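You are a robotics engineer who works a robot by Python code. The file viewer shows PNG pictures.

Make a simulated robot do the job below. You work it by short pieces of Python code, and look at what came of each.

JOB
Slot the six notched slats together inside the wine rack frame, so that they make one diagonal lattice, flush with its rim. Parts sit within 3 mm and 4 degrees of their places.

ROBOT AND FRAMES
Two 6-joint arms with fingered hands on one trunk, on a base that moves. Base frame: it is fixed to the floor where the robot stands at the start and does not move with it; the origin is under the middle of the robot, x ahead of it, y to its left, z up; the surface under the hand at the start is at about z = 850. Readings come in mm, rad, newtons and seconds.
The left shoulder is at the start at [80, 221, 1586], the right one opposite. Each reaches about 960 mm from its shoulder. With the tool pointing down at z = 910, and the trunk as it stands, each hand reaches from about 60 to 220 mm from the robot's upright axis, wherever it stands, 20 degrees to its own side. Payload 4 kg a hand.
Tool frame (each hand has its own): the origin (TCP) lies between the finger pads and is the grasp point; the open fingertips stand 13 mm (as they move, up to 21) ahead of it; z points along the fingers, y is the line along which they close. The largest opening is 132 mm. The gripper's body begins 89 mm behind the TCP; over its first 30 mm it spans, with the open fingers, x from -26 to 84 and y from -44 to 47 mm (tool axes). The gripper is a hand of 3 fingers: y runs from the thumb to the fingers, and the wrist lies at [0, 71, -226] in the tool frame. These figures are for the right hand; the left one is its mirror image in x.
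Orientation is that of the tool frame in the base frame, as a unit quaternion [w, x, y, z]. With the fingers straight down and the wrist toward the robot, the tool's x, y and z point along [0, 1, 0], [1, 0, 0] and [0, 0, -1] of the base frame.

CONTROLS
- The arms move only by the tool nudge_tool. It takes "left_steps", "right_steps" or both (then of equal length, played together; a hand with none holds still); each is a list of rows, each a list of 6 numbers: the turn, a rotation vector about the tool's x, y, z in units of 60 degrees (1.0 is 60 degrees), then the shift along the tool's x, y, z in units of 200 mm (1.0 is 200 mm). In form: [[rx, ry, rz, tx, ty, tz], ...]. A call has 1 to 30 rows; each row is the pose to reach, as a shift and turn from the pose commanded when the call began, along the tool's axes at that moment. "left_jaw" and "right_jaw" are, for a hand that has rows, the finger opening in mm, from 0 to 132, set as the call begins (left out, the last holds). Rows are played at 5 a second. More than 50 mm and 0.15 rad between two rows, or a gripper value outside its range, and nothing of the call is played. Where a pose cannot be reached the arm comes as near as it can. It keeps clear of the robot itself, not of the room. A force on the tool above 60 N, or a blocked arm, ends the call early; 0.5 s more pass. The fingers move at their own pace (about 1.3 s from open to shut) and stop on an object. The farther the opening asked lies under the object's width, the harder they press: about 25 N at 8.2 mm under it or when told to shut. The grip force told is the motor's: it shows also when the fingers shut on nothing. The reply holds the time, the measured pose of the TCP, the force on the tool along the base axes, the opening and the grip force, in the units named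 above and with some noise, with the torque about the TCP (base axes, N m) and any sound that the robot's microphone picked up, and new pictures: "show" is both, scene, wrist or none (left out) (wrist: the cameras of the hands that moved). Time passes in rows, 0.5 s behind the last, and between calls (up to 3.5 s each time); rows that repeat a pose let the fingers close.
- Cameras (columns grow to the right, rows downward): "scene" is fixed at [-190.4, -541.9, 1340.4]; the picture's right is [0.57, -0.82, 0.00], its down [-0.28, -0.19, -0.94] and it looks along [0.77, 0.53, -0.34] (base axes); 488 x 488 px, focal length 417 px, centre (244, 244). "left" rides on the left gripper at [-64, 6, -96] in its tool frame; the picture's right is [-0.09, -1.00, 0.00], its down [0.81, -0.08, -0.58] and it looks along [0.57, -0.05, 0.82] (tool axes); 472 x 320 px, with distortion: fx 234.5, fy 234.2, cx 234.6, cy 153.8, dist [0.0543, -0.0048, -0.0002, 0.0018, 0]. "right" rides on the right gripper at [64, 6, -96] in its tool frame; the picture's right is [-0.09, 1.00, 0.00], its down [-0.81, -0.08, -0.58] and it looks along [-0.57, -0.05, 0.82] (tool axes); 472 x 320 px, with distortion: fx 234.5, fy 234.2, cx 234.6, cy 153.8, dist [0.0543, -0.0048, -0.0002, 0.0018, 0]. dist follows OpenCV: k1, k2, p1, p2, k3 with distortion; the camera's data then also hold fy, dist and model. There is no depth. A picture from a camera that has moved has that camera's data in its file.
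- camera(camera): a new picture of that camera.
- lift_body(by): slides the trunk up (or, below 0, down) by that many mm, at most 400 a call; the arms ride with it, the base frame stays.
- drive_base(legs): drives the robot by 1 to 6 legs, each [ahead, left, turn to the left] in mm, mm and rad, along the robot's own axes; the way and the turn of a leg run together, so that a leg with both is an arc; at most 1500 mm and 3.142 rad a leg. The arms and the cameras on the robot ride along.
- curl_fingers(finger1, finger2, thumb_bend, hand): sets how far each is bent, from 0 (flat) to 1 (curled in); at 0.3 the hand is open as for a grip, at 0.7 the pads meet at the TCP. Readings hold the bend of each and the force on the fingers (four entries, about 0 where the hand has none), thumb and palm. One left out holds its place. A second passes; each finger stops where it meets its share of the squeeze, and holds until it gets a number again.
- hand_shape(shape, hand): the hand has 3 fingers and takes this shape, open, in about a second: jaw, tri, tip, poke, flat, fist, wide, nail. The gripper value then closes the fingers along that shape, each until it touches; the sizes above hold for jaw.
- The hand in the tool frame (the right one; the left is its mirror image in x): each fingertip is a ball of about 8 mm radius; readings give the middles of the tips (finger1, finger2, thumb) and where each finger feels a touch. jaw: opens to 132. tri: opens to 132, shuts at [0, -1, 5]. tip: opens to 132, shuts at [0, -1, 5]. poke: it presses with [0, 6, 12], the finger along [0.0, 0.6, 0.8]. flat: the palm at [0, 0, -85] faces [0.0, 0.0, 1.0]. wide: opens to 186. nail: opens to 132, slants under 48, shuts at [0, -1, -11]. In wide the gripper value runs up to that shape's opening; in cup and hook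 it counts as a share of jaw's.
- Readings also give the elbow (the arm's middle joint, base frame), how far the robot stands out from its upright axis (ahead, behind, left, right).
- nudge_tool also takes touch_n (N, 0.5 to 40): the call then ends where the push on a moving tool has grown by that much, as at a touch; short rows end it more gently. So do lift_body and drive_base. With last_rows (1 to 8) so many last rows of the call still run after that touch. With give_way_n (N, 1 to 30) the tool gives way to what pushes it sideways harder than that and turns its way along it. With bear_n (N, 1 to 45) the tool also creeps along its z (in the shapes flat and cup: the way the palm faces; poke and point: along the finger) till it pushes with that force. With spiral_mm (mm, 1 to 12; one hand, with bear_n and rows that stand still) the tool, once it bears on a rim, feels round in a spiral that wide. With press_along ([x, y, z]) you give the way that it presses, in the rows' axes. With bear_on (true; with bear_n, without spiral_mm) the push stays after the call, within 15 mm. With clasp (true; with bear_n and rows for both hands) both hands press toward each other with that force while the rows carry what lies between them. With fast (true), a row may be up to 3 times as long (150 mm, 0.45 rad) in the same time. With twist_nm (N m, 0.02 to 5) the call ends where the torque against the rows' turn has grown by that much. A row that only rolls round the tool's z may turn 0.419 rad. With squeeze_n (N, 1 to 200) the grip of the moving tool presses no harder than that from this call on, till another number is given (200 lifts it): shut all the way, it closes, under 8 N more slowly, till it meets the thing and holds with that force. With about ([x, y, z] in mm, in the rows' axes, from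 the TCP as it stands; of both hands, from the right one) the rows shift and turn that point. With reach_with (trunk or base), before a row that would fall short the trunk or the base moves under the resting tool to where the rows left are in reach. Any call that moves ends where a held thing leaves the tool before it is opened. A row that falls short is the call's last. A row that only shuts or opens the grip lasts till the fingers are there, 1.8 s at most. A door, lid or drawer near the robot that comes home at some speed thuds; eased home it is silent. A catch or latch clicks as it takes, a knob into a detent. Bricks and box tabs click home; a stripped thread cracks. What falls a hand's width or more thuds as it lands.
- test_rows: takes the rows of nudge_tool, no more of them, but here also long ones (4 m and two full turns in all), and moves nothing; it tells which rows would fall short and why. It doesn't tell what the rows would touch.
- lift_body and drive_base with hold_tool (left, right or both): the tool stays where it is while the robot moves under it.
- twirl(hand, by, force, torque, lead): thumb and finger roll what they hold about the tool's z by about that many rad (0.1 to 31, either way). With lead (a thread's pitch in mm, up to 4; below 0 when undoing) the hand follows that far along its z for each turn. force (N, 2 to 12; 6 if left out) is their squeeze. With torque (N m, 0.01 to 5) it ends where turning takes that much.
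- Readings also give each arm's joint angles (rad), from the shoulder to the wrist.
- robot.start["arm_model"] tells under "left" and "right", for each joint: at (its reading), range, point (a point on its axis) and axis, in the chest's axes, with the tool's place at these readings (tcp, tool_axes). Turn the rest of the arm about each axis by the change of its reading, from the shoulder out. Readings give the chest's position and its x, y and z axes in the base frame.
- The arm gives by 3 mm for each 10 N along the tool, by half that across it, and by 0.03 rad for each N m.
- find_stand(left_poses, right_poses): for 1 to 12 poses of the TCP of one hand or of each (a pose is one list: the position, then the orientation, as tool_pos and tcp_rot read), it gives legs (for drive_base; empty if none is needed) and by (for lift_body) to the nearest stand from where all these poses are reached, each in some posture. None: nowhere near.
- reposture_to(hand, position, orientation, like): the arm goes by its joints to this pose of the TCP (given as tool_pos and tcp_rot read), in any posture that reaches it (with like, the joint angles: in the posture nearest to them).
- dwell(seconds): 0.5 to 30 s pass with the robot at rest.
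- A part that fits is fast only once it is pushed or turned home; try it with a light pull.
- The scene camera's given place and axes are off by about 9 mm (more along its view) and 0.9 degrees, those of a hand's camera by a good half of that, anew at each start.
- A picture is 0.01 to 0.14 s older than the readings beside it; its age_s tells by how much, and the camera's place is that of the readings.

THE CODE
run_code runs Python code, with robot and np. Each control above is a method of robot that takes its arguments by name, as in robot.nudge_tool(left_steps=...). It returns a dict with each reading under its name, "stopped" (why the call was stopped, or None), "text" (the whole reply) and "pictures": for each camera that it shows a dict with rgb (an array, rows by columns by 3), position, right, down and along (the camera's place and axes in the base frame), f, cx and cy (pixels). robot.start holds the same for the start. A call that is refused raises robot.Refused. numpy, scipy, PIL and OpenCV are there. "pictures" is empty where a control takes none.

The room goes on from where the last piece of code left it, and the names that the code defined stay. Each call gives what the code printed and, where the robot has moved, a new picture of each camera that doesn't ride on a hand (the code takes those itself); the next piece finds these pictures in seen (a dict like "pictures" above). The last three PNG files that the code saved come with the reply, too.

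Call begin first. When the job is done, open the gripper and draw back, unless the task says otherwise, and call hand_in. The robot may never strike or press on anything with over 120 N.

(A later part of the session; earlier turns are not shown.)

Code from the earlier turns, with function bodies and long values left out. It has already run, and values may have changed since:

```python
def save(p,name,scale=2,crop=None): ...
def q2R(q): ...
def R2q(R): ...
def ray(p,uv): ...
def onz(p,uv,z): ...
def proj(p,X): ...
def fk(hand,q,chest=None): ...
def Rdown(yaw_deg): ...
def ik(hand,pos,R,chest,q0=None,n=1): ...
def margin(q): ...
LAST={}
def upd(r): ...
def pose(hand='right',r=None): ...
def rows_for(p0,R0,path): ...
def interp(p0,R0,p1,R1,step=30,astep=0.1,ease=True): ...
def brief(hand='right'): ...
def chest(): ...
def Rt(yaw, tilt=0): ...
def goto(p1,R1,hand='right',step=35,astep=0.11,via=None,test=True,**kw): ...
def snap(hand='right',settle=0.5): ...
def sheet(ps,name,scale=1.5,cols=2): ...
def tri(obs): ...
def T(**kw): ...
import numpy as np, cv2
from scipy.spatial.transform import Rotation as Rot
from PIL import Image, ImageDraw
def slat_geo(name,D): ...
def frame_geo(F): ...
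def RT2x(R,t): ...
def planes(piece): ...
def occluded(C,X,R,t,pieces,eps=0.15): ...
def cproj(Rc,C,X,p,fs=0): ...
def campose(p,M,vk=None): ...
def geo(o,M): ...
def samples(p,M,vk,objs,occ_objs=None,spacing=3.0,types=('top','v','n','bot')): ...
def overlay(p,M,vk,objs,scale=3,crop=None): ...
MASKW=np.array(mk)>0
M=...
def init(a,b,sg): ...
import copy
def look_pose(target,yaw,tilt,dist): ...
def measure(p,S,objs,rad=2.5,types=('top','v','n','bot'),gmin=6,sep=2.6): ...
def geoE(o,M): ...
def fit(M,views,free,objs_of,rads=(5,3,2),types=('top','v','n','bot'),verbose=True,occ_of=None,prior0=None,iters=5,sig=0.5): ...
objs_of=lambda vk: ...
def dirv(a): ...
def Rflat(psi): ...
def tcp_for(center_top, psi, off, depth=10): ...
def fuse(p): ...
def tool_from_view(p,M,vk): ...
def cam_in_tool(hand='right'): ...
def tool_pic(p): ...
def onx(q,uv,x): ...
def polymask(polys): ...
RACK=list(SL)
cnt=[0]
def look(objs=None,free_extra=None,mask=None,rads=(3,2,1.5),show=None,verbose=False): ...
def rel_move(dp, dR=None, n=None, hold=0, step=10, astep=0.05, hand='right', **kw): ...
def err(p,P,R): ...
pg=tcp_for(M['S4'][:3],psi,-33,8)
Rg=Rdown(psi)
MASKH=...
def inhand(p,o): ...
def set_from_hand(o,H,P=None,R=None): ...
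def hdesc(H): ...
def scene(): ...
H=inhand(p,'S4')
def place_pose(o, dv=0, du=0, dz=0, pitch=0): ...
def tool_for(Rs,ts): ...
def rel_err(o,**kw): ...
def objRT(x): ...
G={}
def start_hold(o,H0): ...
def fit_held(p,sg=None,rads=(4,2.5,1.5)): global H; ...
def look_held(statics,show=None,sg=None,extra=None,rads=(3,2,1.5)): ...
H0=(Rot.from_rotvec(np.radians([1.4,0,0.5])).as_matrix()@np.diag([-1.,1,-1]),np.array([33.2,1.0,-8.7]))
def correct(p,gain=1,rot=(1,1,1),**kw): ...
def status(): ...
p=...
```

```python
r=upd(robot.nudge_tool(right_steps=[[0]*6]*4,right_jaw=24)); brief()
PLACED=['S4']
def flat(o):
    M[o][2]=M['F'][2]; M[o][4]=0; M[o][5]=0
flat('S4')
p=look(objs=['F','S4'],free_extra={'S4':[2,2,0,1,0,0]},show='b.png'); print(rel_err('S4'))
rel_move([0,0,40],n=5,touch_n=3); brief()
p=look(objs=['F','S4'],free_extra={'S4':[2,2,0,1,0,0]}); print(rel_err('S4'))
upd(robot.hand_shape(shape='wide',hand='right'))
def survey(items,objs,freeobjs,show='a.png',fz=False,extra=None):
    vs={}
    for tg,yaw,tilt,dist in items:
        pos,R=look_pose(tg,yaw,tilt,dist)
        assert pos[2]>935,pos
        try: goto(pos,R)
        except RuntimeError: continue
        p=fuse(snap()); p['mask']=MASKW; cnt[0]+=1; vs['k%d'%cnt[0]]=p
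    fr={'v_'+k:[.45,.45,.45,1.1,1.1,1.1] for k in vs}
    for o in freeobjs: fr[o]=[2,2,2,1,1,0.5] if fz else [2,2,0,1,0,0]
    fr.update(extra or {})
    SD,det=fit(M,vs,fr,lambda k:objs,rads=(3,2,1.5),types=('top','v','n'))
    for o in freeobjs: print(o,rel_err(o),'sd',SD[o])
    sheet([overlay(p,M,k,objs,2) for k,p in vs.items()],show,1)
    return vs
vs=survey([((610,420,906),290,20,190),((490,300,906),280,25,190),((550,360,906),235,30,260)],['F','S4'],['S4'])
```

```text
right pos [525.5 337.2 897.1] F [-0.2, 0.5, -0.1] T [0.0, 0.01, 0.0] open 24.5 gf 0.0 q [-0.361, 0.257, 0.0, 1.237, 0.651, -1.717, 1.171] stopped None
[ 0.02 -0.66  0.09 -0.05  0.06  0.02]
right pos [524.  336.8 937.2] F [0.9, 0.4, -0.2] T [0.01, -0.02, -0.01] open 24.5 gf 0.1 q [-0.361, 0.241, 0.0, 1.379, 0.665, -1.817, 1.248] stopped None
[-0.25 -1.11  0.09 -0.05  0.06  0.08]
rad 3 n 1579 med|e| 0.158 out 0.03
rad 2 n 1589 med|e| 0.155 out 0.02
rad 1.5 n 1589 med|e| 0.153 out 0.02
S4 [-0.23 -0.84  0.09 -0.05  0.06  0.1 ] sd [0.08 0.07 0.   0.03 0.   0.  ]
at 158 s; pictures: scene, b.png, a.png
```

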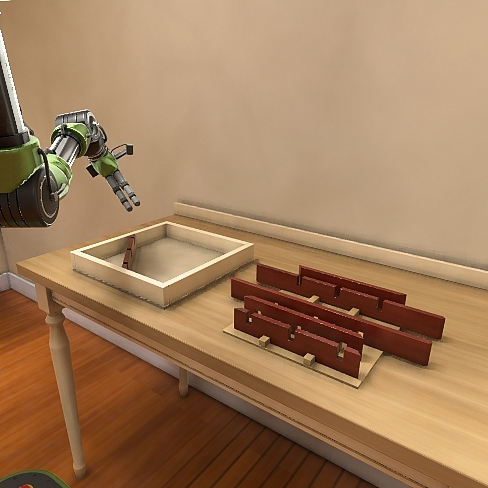

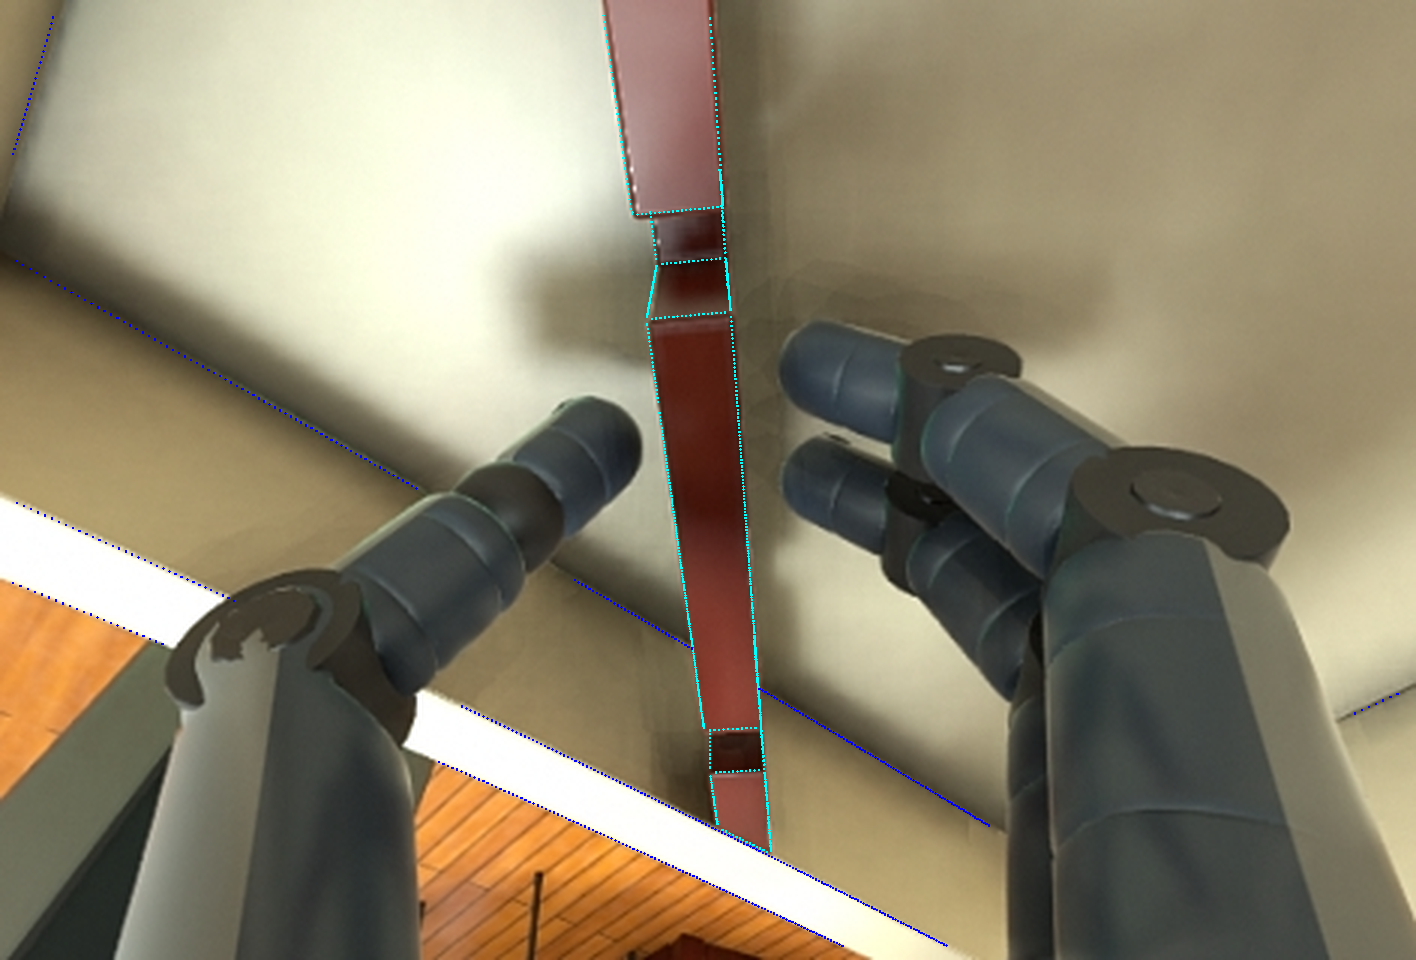

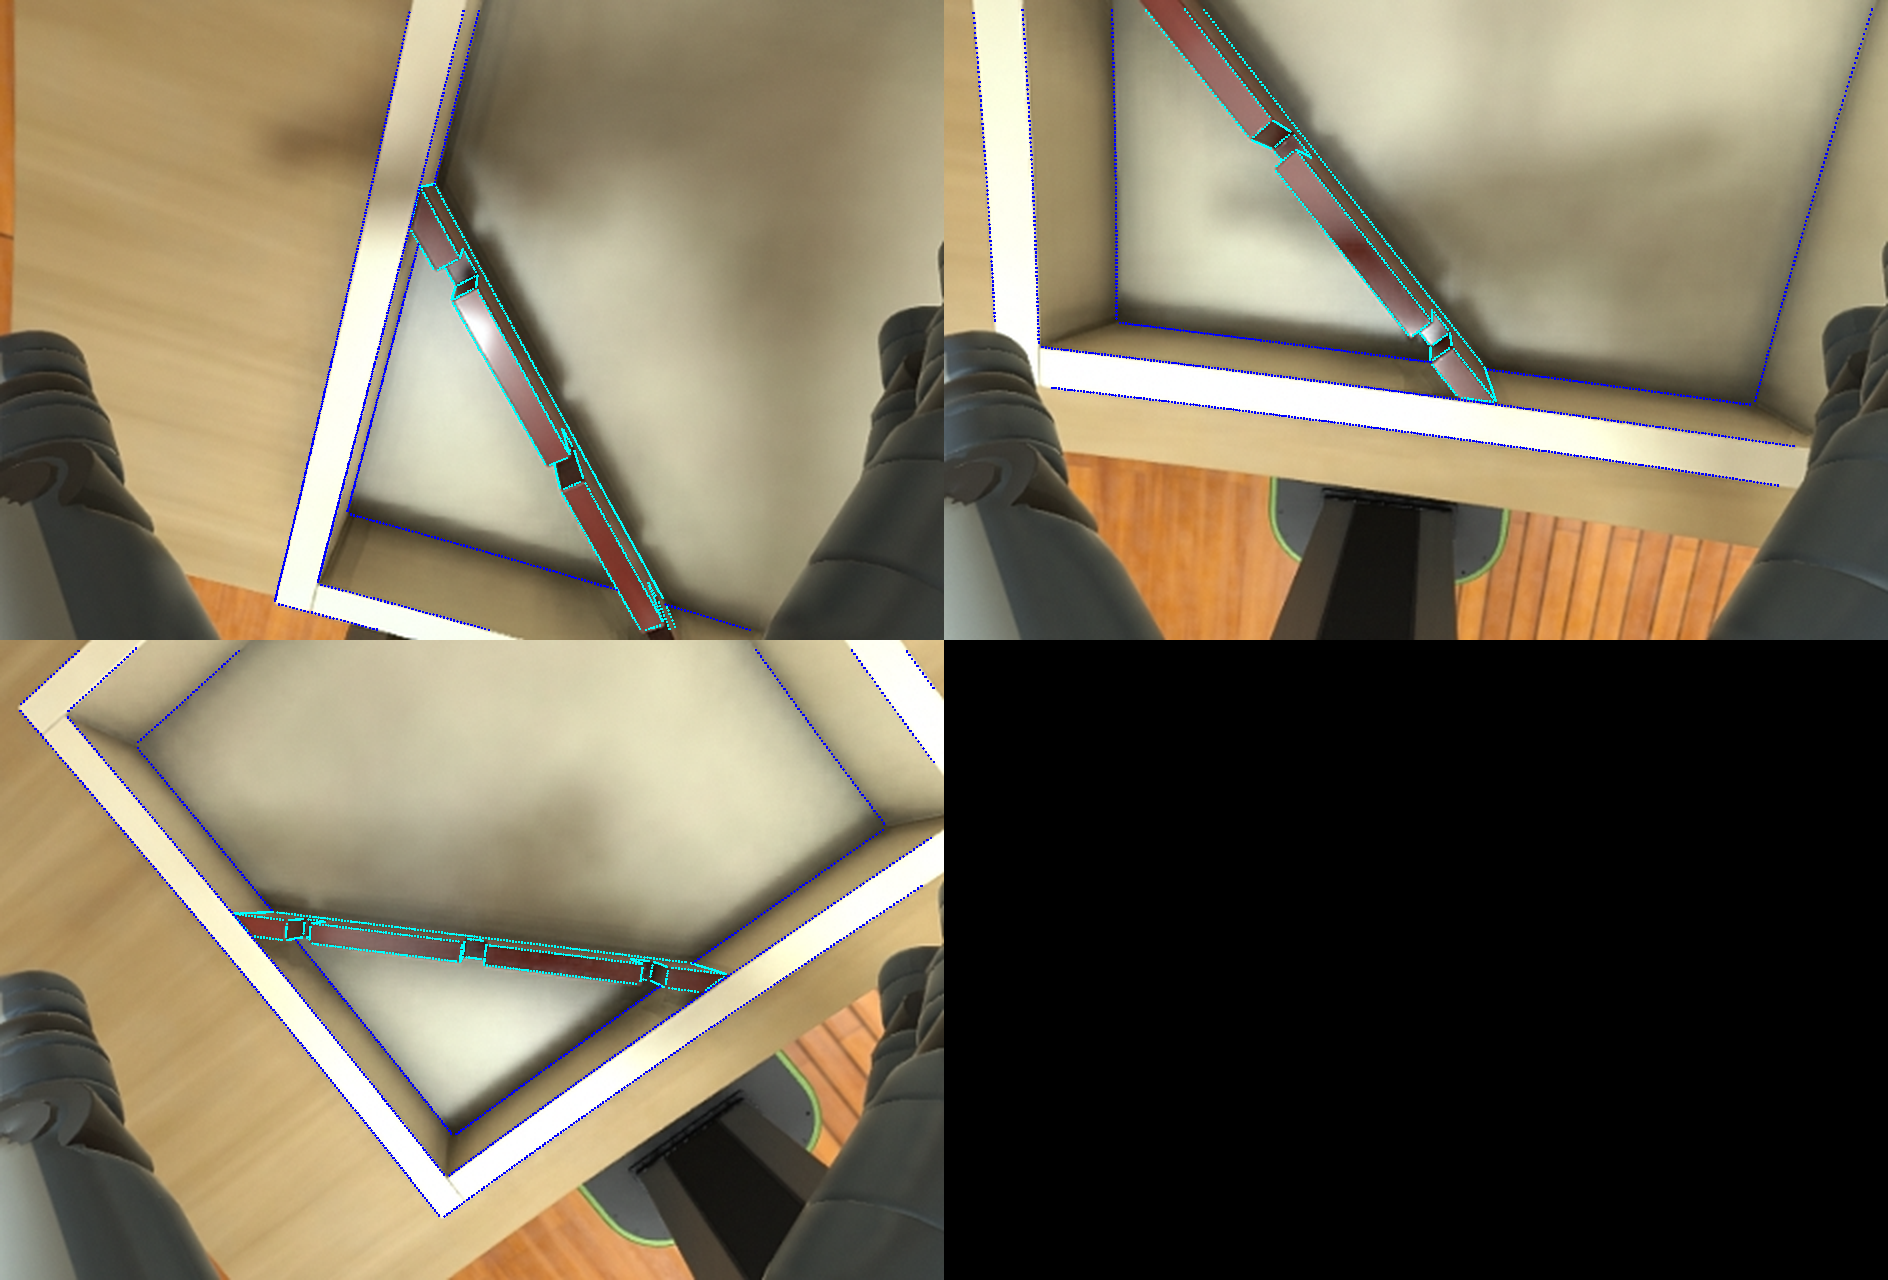

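```python
def set_trunk(z):
    d=z-chest()[2]
    if abs(d)>3: upd(robot.lift_body(by=float(d)))
def approach(o,off,psi,depth=8,via=None):
    global pg,Rg
    pg=tcp_for(M[o][:3],psi,off,depth)-dirv(psi)*0.3; Rg=Rdown(psi)
    goto(pg+[0,0,45],Rg,via=via,right_jaw=23)
    for dz in (25,0,0):
        p=look(free_extra={o:[1,1,0,.3,0,0]}); pg=tcp_for(M[o][:3],psi,off,depth)-dirv(psi)*0.3
        e,a=err(p,pg+[0,0,dz],Rg); print('err',e,a*1000,'dv',M['v_'+p['vk']])
        r=rel_move(e,Rot.from_rotvec(a*0.7).as_matrix(),touch_n=4)
        if r['stopped']: print(r['stopped']); break
    p=look(show='b.png',free_extra={o:[.5,.5,0,.2,0,0]}); e,a=err(p,pg,Rg); print('err',e,a*1000,M[o]); brief()
    return p
upd(robot.hand_shape(shape='jaw',hand='right'))
goto((620,100,1050),Rt(215,10),right_jaw=23); set_trunk(1495)
p=approach('S5',-26,M['S5'][3]+90)
```

```text
err [  1.75  -0.24 -19.19] [-0.28 -3.33  1.49] dv [ 0.01  0.19  0.34  1.35 -0.11  0.69]
err [  0.1    0.13 -25.19] [ 0.88 -2.15  1.43] dv [ 0.4  -0.91 -0.5   0.75 -0.47 -0.19]
err [ 0.22 -0.06  0.68] [ 1.33 -2.58  1.82] dv [-0.66 -0.26  0.12  0.51 -0.28  0.26]
err [-0.64  0.31 -0.22] [-4.63  2.44  1.06] [ 675.47 -212.83  905.43   88.66   -0.4    -0.08]
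right pos [ 677.9 -187.5  897.8] F [-0.7, -1.0, 0.0] T [-0.01, 0.02, 0.04] open 22.7 gf 0.0 q [0.553, 0.56, 0.0, 0.904, 0.438, -0.881, 2.436] stopped None
at 172 s; pictures: scene, b.png
```

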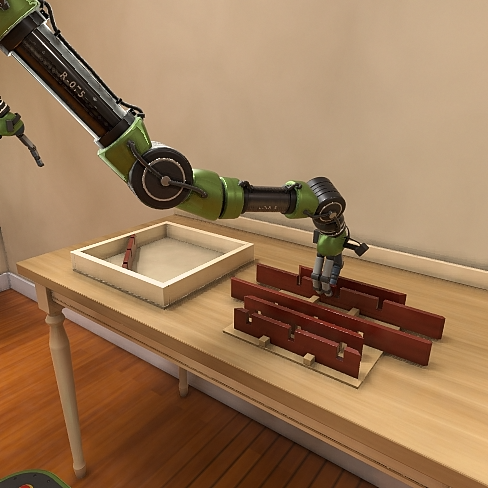

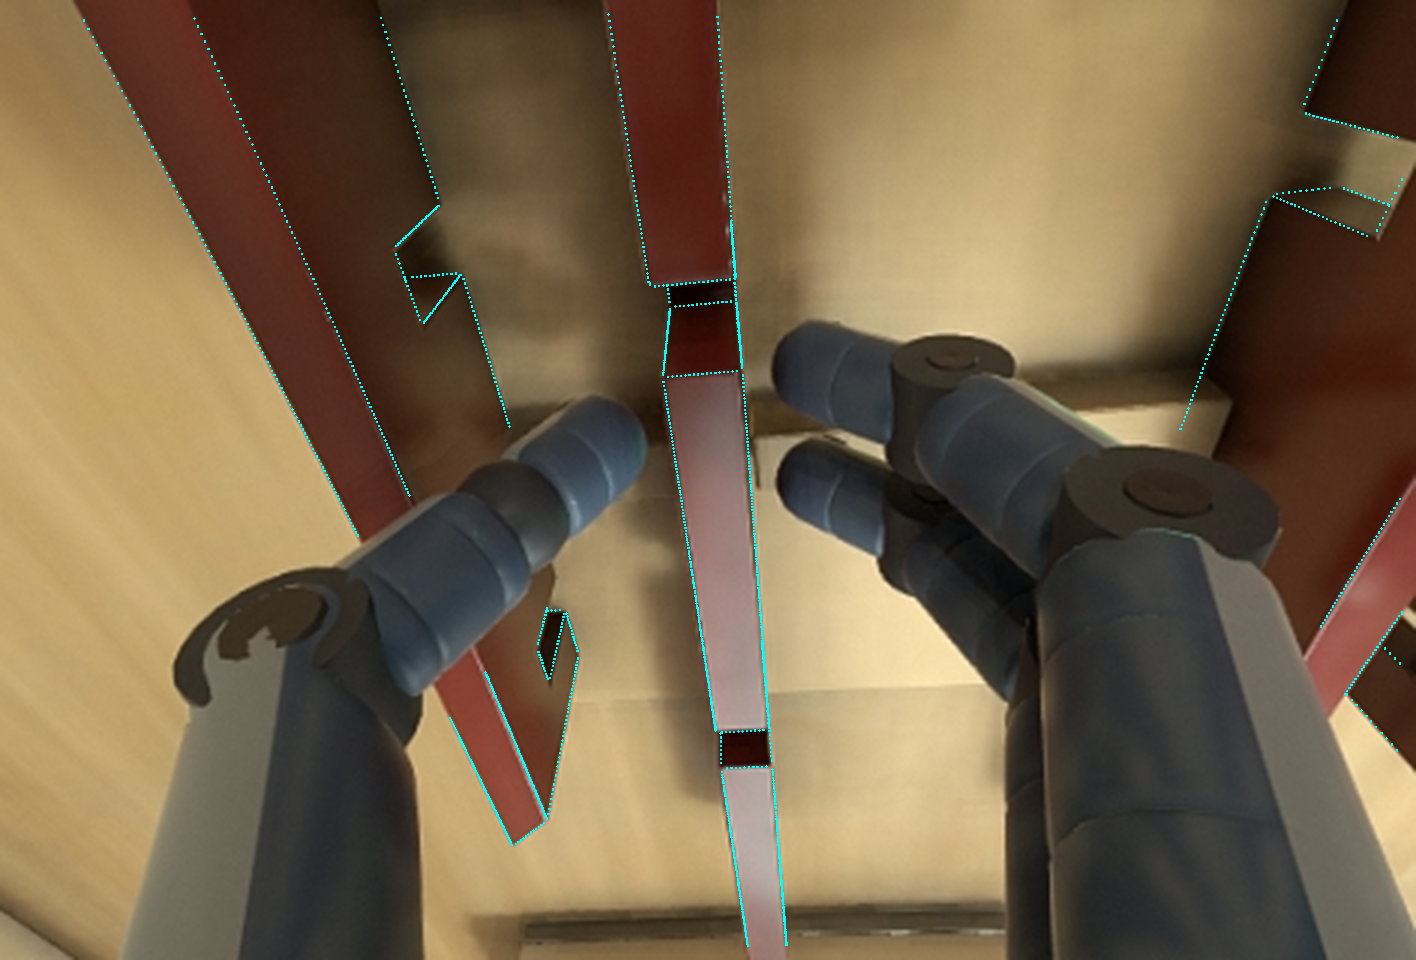

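```python
def grip(o,p):
    global H
    H=inhand(p,o); start_hold(o,H); print('before',G['x'])
    r=upd(robot.nudge_tool(right_steps=[[0]*6]*4,right_jaw=0)); brief(); print(LAST.get('right_touch'),LAST['right_finger forces'])
    if o in RACK: RACK.remove(o)
grip('S5',p)
p=look_held(RACK)
for dz,n in ((8,3),(20,4),(30,4),(25,3)):
    r=rel_move([0,0,dz],n=n,touch_n=5); p=look_held(RACK,show='a.png'); print(M['S5'],LAST['right_mean force'],r['stopped'])
```

```text
before [  0.     0.84   3.5   -0.17   0.27   0.19  25.72   0.   -11.32 180.  ]
right pos [ 677.6 -186.   895.3] F [-0.8, 0.0, -0.4] T [-0.01, 0.02, 0.0] open 9.9 gf 24.6 q [0.553, 0.559, 0.0, 0.902, 0.438, -0.88, 2.436] stopped None
[[12.4, 6.6, 3.5], [-11.7, 7.6, 4.3], [-0.7, -5.0, 2.6]] [11.5, 12.3, 0.0, 0.1, 23.2, 0.1]
t=174 held [-0.59  1.15  3.44 -0.06  3.21 -0.17] t,w [11.28 13.71] res 0.31 dv [-0.48  0.03  0.52  1.1  -0.18 -1.24]
t=176 held [-0.57  1.14  3.46 -0.07  3.14 -1.46] t,w [11.29 13.67] res 0.25 dv [-0.35 -1.06  0.13  0.28  0.05 -1.89]
[ 674.13 -212.21  913.66   88.62   -3.49   -1.52] [-0.3, -0.09, -1.76] None
t=178 held [-0.58  1.04  3.43  0.2   3.41 -1.33] t,w [11.39 13.73] res 0.25 dv [-0.05 -0.54  0.29  0.31 -0.13 -0.9 ]
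[ 674.21 -212.35  933.81   88.33   -3.7    -1.41] [0.19, -0.11, -1.62] None
t=180 held [-0.59  0.92  3.48  0.31  2.53 -1.52] t,w [11.85 13.65] res 0.21 dv [-0.02 -0.46 -0.99 -0.4  -0.27  0.15]
[ 674.56 -211.84  963.45   88.23   -2.79   -1.6 ] [-0.05, -0.28, -1.21] None
t=182 held [-0.59  0.73  3.49  0.2   2.32 -1.52] t,w [11.83 13.72] res 0.19 dv [ 0.32 -0.56  0.51  0.25  0.46  0.32]
[ 675.09 -212.5   989.33   88.39   -2.61   -1.56] [0.26, 0.34, -1.54] None
at 182 s; pictures: scene, a.png
```

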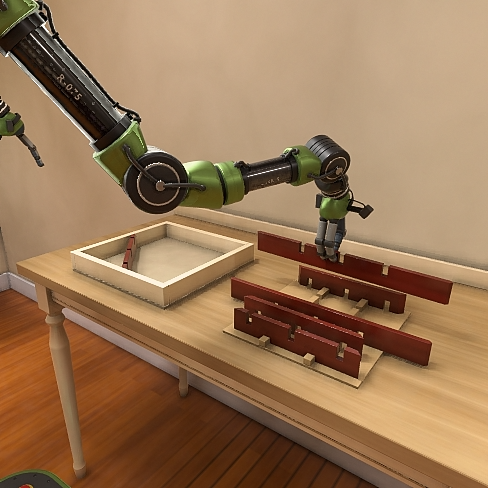

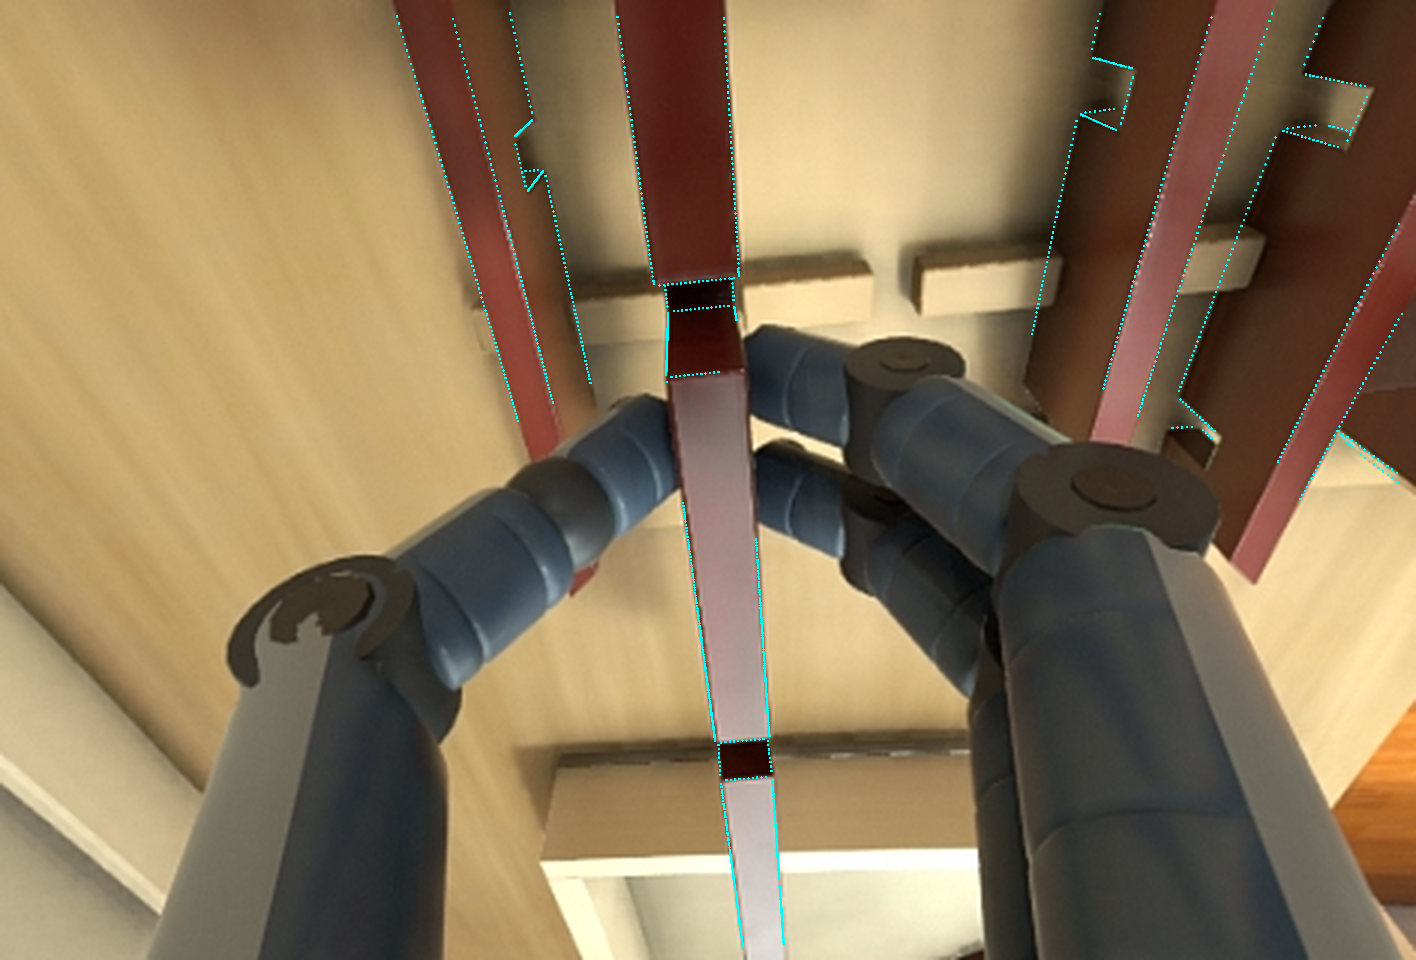

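```python
def scene_check(o,occ):
    ps=scene(); Mi=copy.deepcopy(M)
    SD,det=fit(Mi,{'s1':ps},{o:[0.1,0.1,2,0.05,0.1,2]},lambda k:[o],rads=(2,1.5),occ_of=lambda k:occ,verbose=False); print('scene',M[o],Mi[o],SD[o]); return ps,Mi
scene_check('S5',RACK)
def place_pose(o,dv=0,du=0,dz=0,pitch=0,yaw=0):
    RF,tF=objRT(M['F'])
    yw,offs={'S4':(225,-100),'S1':(45,-100),'S5':(225,0),'S3':(135,0),'S2':(135,-100),'S6':(315,-100)}[o]
    R=RF@Rot.from_euler('z',yw,degrees=True).as_matrix()
    R2=R@Rot.from_euler('ZY',[yaw,pitch],degrees=True).as_matrix()
    return R2,tF+R@np.array([du,offs+dv,dz-50])+R2@np.array([0,0,50.])   # du,dv,dz refer to the middle of the lower edge
def rel_err(o):
    Rs,ts=place_pose(o); R,t=objRT(M[o]); b=t-R[:,2]*50
    return np.r_[Rs.T@(b-ts)+[0,0,50],np.degrees(Rot.from_matrix(Rs.T@R).as_rotvec())]
set_trunk(1545)
P,R=tool_for(*place_pose('S5',dz=78,pitch=0)); print(P)
goto(P,R,via=[(np.array([640,80,1030.]),Rdown(245))],step=25,astep=0.07); brief()
p=look_held(['F','S4'],show='a.png'); status()
```

```text
scene [ 675.09 -212.5   989.33   88.39   -2.61   -1.56] [ 675.1  -212.54  989.73   88.39   -2.61   -0.85] [0.1  0.1  0.55 0.05 0.1  0.19]
[599.56 272.05 976.42]
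right pos [599.8 273.8 975.5] F [-0.3, -0.2, -2.0] T [-0.04, 0.04, 0.0] open 9.3 gf 25.3 q [-0.215, 0.412, 0.0, 1.25, 0.611, -1.955, 1.164] stopped None
t=193 held [-0.04  0.07  3.46  0.61 -0.15 -2.13] t,w [11.76 13.49] res 0.16 dv [ 0.96  0.24  0.45 -0.48 -0.34 -0.61]
   err(u,v,z,lean,pitch,yaw) [-2.84 -0.28 77.22  2.23 -0.87 -0.43] F [-0.17, 0.26, -1.19] T [-0.03, 0.0, 0.01] stop None
at 193 s; pictures: scene, a.png
```

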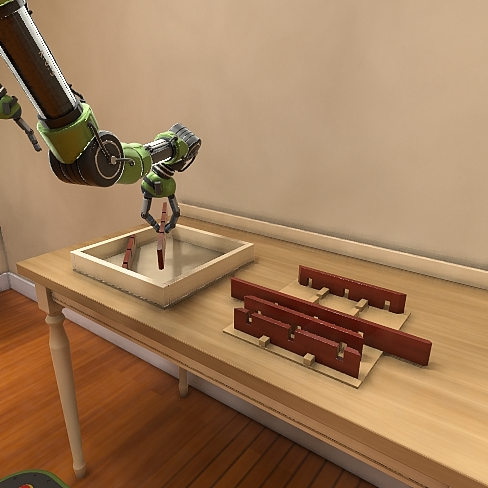

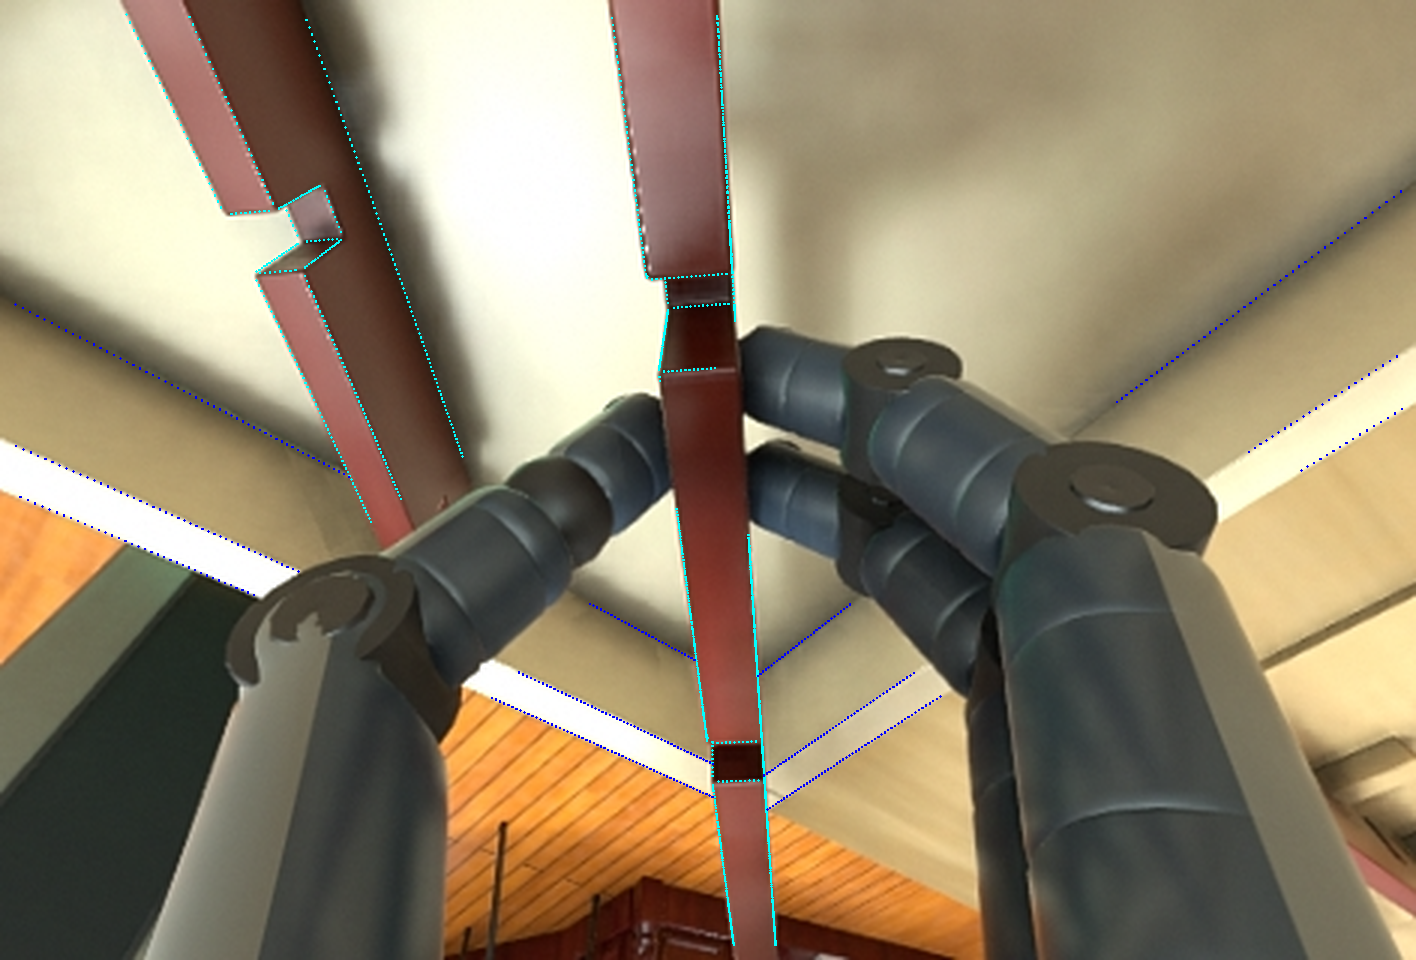

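```python
def step(tag='',statics=None,show='a.png',**kw):
    global p
    kw.setdefault('touch_n',3)
    r=correct(p,**kw); st=r['stopped']
    if st: print('STOP:',st)
    p=look_held(statics or ['F']+PLACED,show=show); status(); return st
step(dz=66,du=-2,pitch=0.9)
step(dz=62,du=-2,pitch=0.9,gain=0.8)
step(dz=60,du=-2,pitch=0.9,gain=0.8)
step(dz=51,du=-2,pitch=0.9,rot=(0.5,0.5,0.5))
print(LAST['right_joint angles'])
```

```text
t=195 held [ 0.16  0.09  3.44  0.66 -0.23 -2.15] t,w [11.77 13.74] res 0.14 dv [ 0.78 -0.02 -0.18 -0.44  0.75 -0.93]
   err(u,v,z,lean,pitch,yaw) [-1.67  0.83 66.17  0.3   1.02 -0.14] F [0.2, 0.0, -1.89] T [-0.01, -0.01, -0.03] stop None
t=196 held [ 0.18  0.1   3.44  0.67 -0.24 -2.16] t,w [11.77 13.78] res 0.12 dv [ 0.22 -0.04 -0.19  0.05 -0.07 -0.23]
   err(u,v,z,lean,pitch,yaw) [-2.3  -0.88 63.62 -0.23  0.9   0.35] F [0.11, 0.05, -1.84] T [-0.01, 0.07, 0.0] stop None
t=197 held [ 0.18  0.09  3.44  0.66 -0.24 -2.23] t,w [11.78 13.78] res 0.13 dv [ 0.96  0.41 -0.17  0.76  0.24 -0.15]
   err(u,v,z,lean,pitch,yaw) [-1.76  1.02 60.31  0.32  0.97 -0.16] F [-0.07, 0.23, -1.66] T [0.0, 0.02, -0.01] stop None
t=199 held [ 0.14  0.1   3.46  0.65 -0.25 -2.28] t,w [11.8  13.78] res 0.15 dv [ 0.03 -0.07 -0.28  0.98 -0.15 -0.11]
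   err(u,v,z,lean,pitch,yaw) [-1.95 -0.41 50.48  0.32  0.86 -0.12] F [0.1, 0.34, -1.55] T [-0.06, 0.03, 0.01] stop None
[-0.19, 0.408, 0.0, 1.168, 0.63, -1.894, 1.079]
at 199 s; pictures: scene, a.png
```

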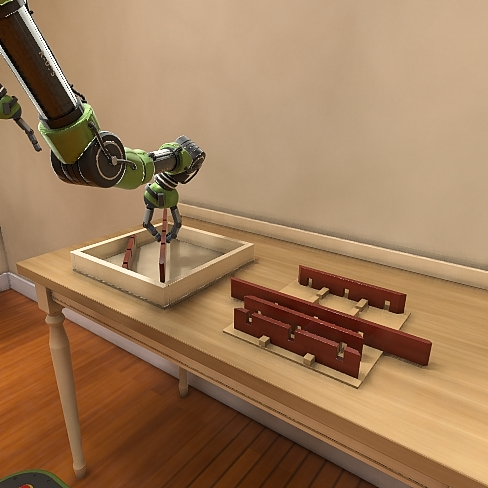

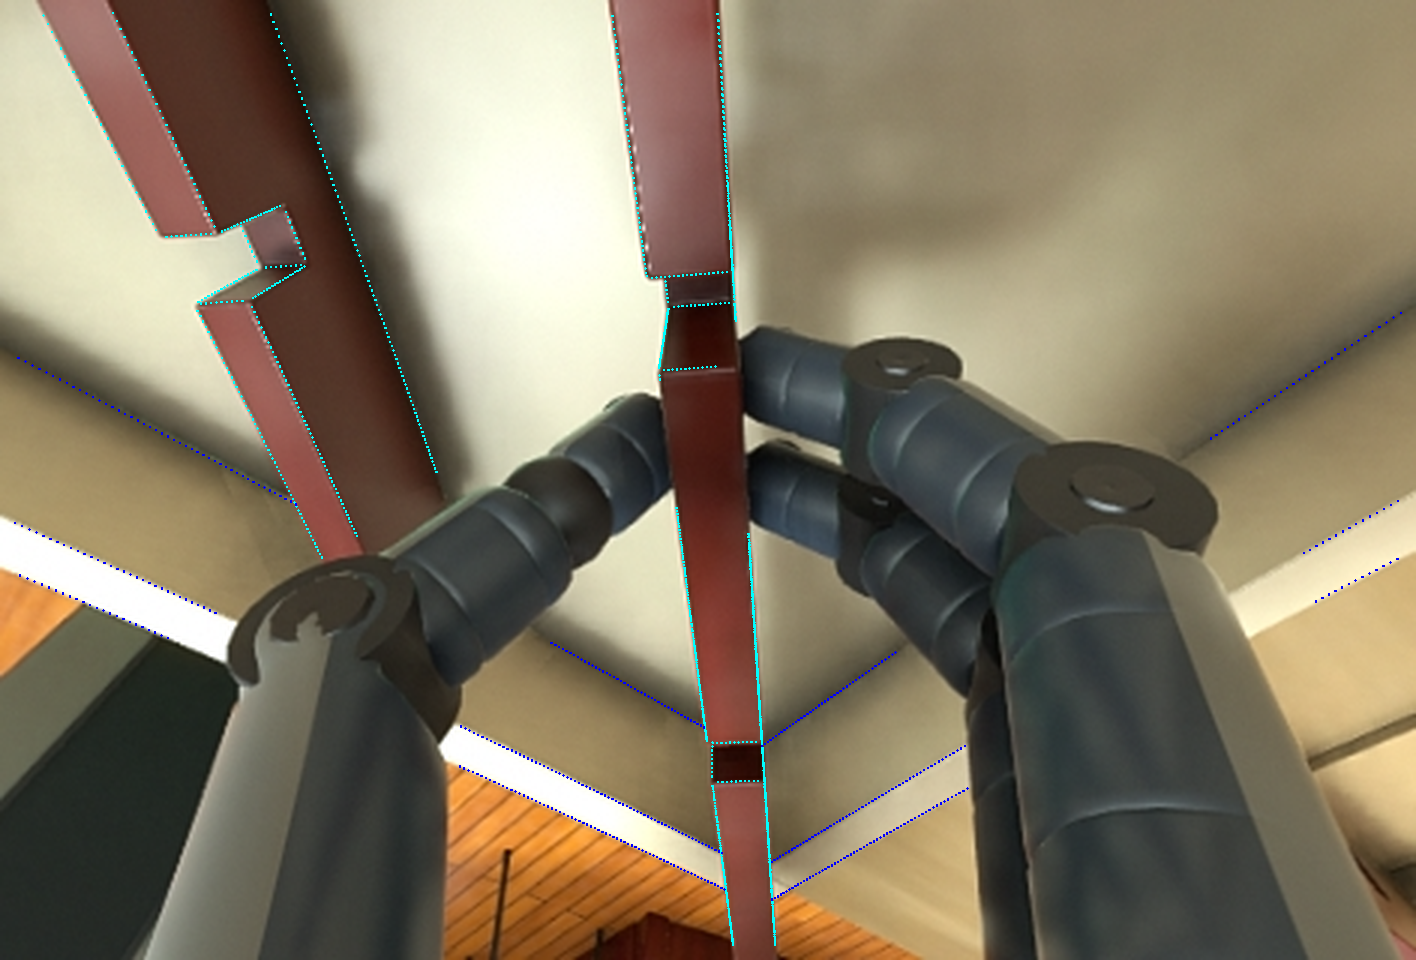

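```python
step(dz=50,du=0.5,pitch=0.9,rot=(0.3,0.3,0.3),gain=0.9)
step(dz=46,du=0.5,pitch=0.9,rot=(0.3,0.3,0.3))
step(dz=41,du=0.5,pitch=0.9,rot=(0.3,0.3,0.3))
ps=scene(); Image.fromarray(overlay(ps,M,'s1',['F','S4','S5'],7,(100,190,240,310))).save('b.png')
```

```text
t=200 held [ 0.1   0.24  3.44  0.61 -0.3  -2.71] t,w [11.82 13.85] res 0.14 dv [-0.1  -0.08 -0.13 -0.12  0.49 -0.82]
   err(u,v,z,lean,pitch,yaw) [ 0.1   0.19 50.25 -0.15  0.39 -0.11] F [-0.24, -0.22, -1.42] T [-0.05, 0.06, 0.0] stop None
t=201 held [ 0.18  0.2   3.45  0.31 -0.09 -3.63] t,w [11.8  13.93] res 0.14 dv [ 0.13  0.64 -0.19  1.05 -0.66 -1.2 ]
   err(u,v,z,lean,pitch,yaw) [ 1.73 -0.35 45.18 -0.32 -0.59  0.25] F [0.23, -0.48, -1.29] T [-0.06, 0.05, 0.0] stop None
t=202 held [ 0.24  0.17  3.45  0.38 -0.11 -5.45] t,w [11.8 13.9] res 0.15 dv [ 0.91 -0.07 -0.48  0.38 -1.16 -0.3 ]
   err(u,v,z,lean,pitch,yaw) [ 2.02 -0.33 40.62 -0.1  -1.79  0.19] F [1.91, 2.01, -0.63] T [-0.09, 0.06, 0.01] stop None
at 202 s; pictures: scene, a.png, b.png
```

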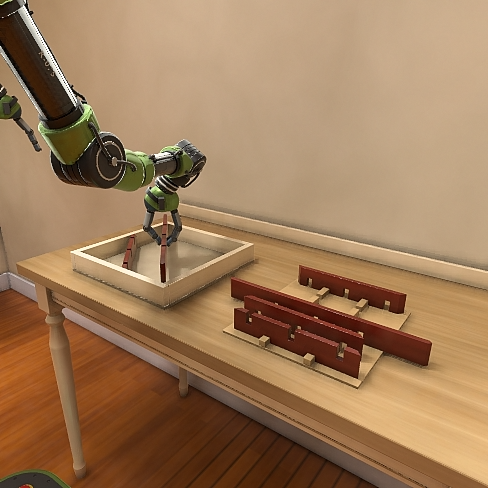

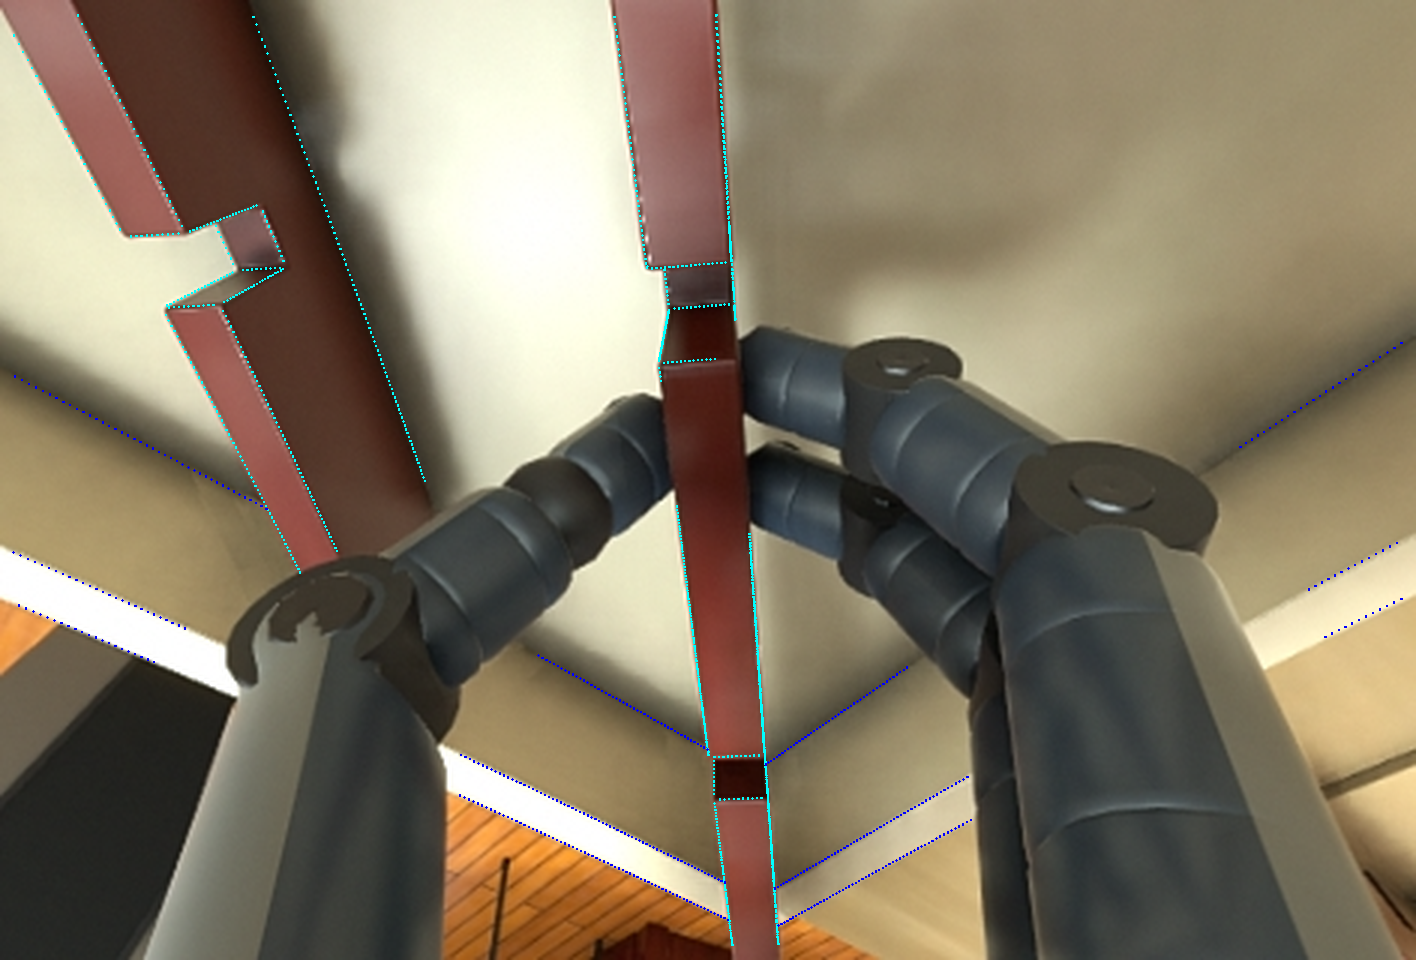

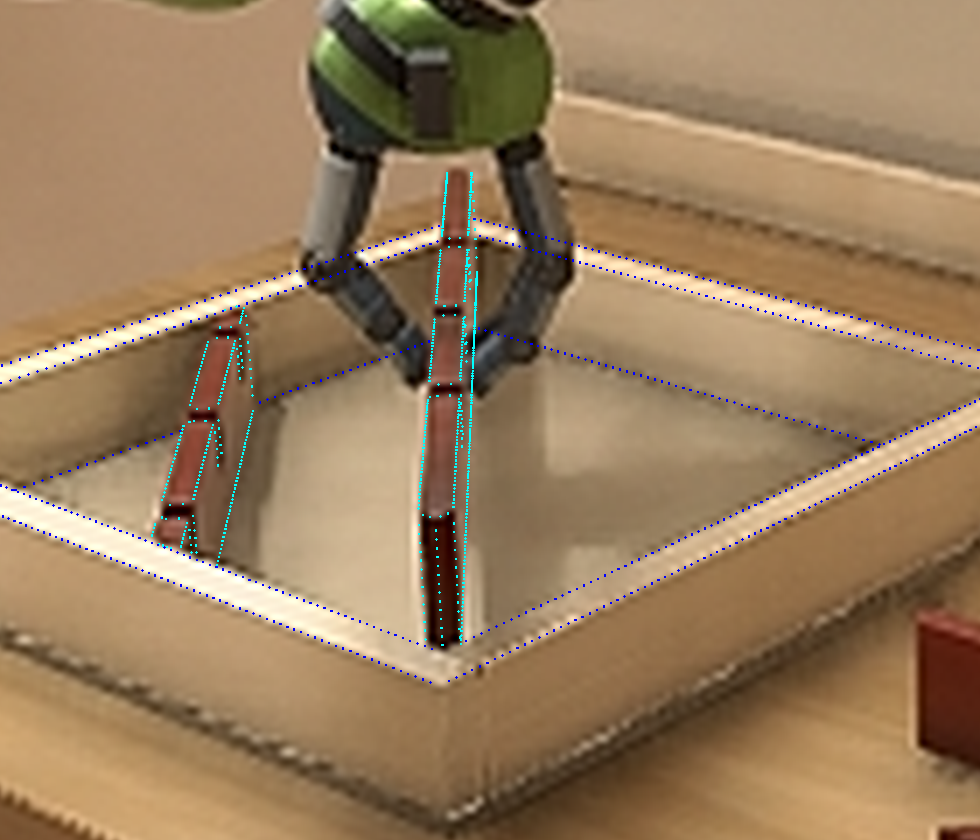

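```python
def nudge_slat(du=0,dv=0,dz=0,lean=0,pitch=0,yaw=0,statics=None,show='a.png',**kw):
    global p
    Rs,_=place_pose(G['o']); kw.setdefault('touch_n',3)
    dR=Rot.from_rotvec(Rs@np.radians([lean,pitch,yaw])).as_matrix()
    r=rel_move(Rs@np.array([du,dv,dz]),dR,**kw); st=r['stopped']
    if st: print('STOP:',st)
    p=look_held(statics or ['F']+PLACED,show=show); status(); return st
def status():
    Rs,_=place_pose(G['o'])
    print('   err(u,v,z,lean,pitch,yaw)',rel_err(G['o']),'F_uvz',Rs.T@np.array(LAST.get('right_mean force')),'T_uvz',Rs.T@np.array(LAST['right_torque']))
nudge_slat(du=-1.5)
nudge_slat(dz=-4,pitch=0.8)
```

```text
t=203 held [ 0.23  0.32  3.45  0.34 -0.12 -5.41] t,w [11.8  13.85] res 0.15 dv [ 0.89  0.02 -0.6  -0.49 -1.22 -1.04]
   err(u,v,z,lean,pitch,yaw) [ 1.92 -0.15 40.3  -0.14 -1.86  0.23] F_uvz [-0.56 -0.18 -1.38] T_uvz [ 0.01 -0.11 -0.01]
t=205 held [ 0.43  0.32  3.45  0.49 -0.18 -7.13] t,w [11.78 13.89] res 0.17 dv [ 0.22  0.43 -0.21  0.83 -0.2  -0.77]
   err(u,v,z,lean,pitch,yaw) [ 1.21  0.29 36.16  0.21 -2.65  0.13] F_uvz [-2.18  0.93 -0.32] T_uvz [ 0.02 -0.14  0.01]
at 205 s; pictures: scene, a.png
```

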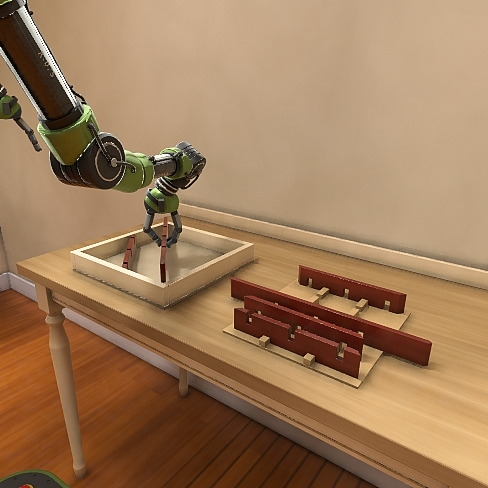

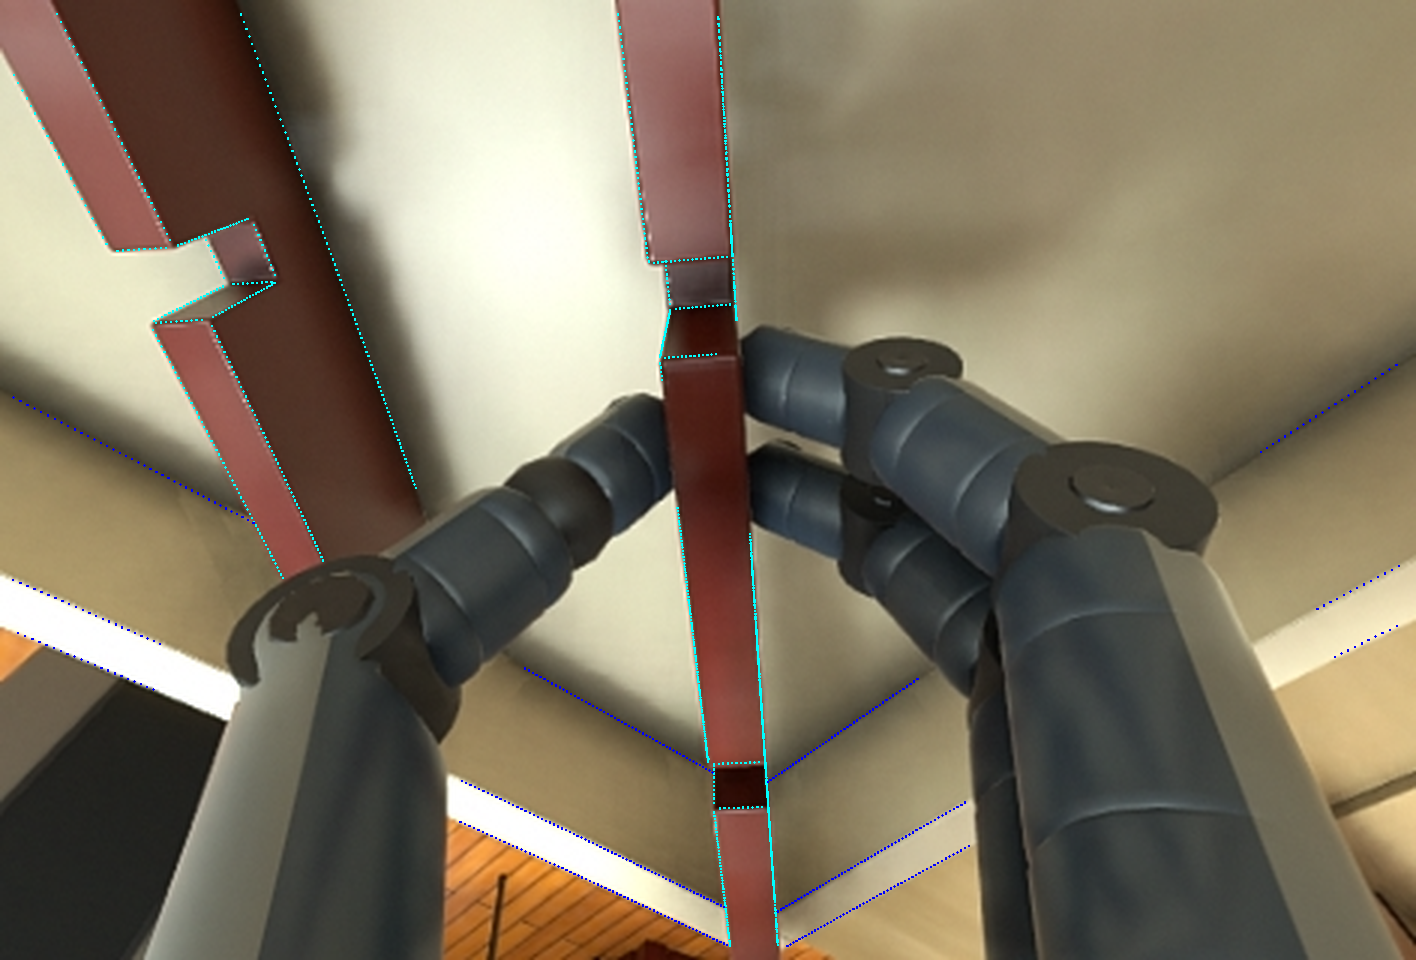

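```python
nudge_slat(du=-1.5)
nudge_slat(du=-0.5)
```

```text
t=206 held [ 0.36  0.37  3.47  0.83 -0.48 -4.01] t,w [11.78 13.6 ] res 0.17 dv [ 0.87  0.79 -0.48  1.24 -1.01 -0.89]
   err(u,v,z,lean,pitch,yaw) [-1.33  0.94 37.27  0.45  0.62 -0.32] F_uvz [ 1.12  0.54 -1.23] T_uvz [ 0.03 -0.07 -0.02]
t=207 held [ 0.33  0.38  3.46  0.83 -0.49 -4.02] t,w [11.78 13.62] res 0.18 dv [ 0.86  0.78 -0.48  1.3  -1.19 -0.77]
   err(u,v,z,lean,pitch,yaw) [-1.32  0.97 37.41  0.46  0.62 -0.31] F_uvz [ 2.58  0.1  -1.42] T_uvz [ 0.02 -0.09 -0.01]
at 207 s; pictures: scene, a.png
```

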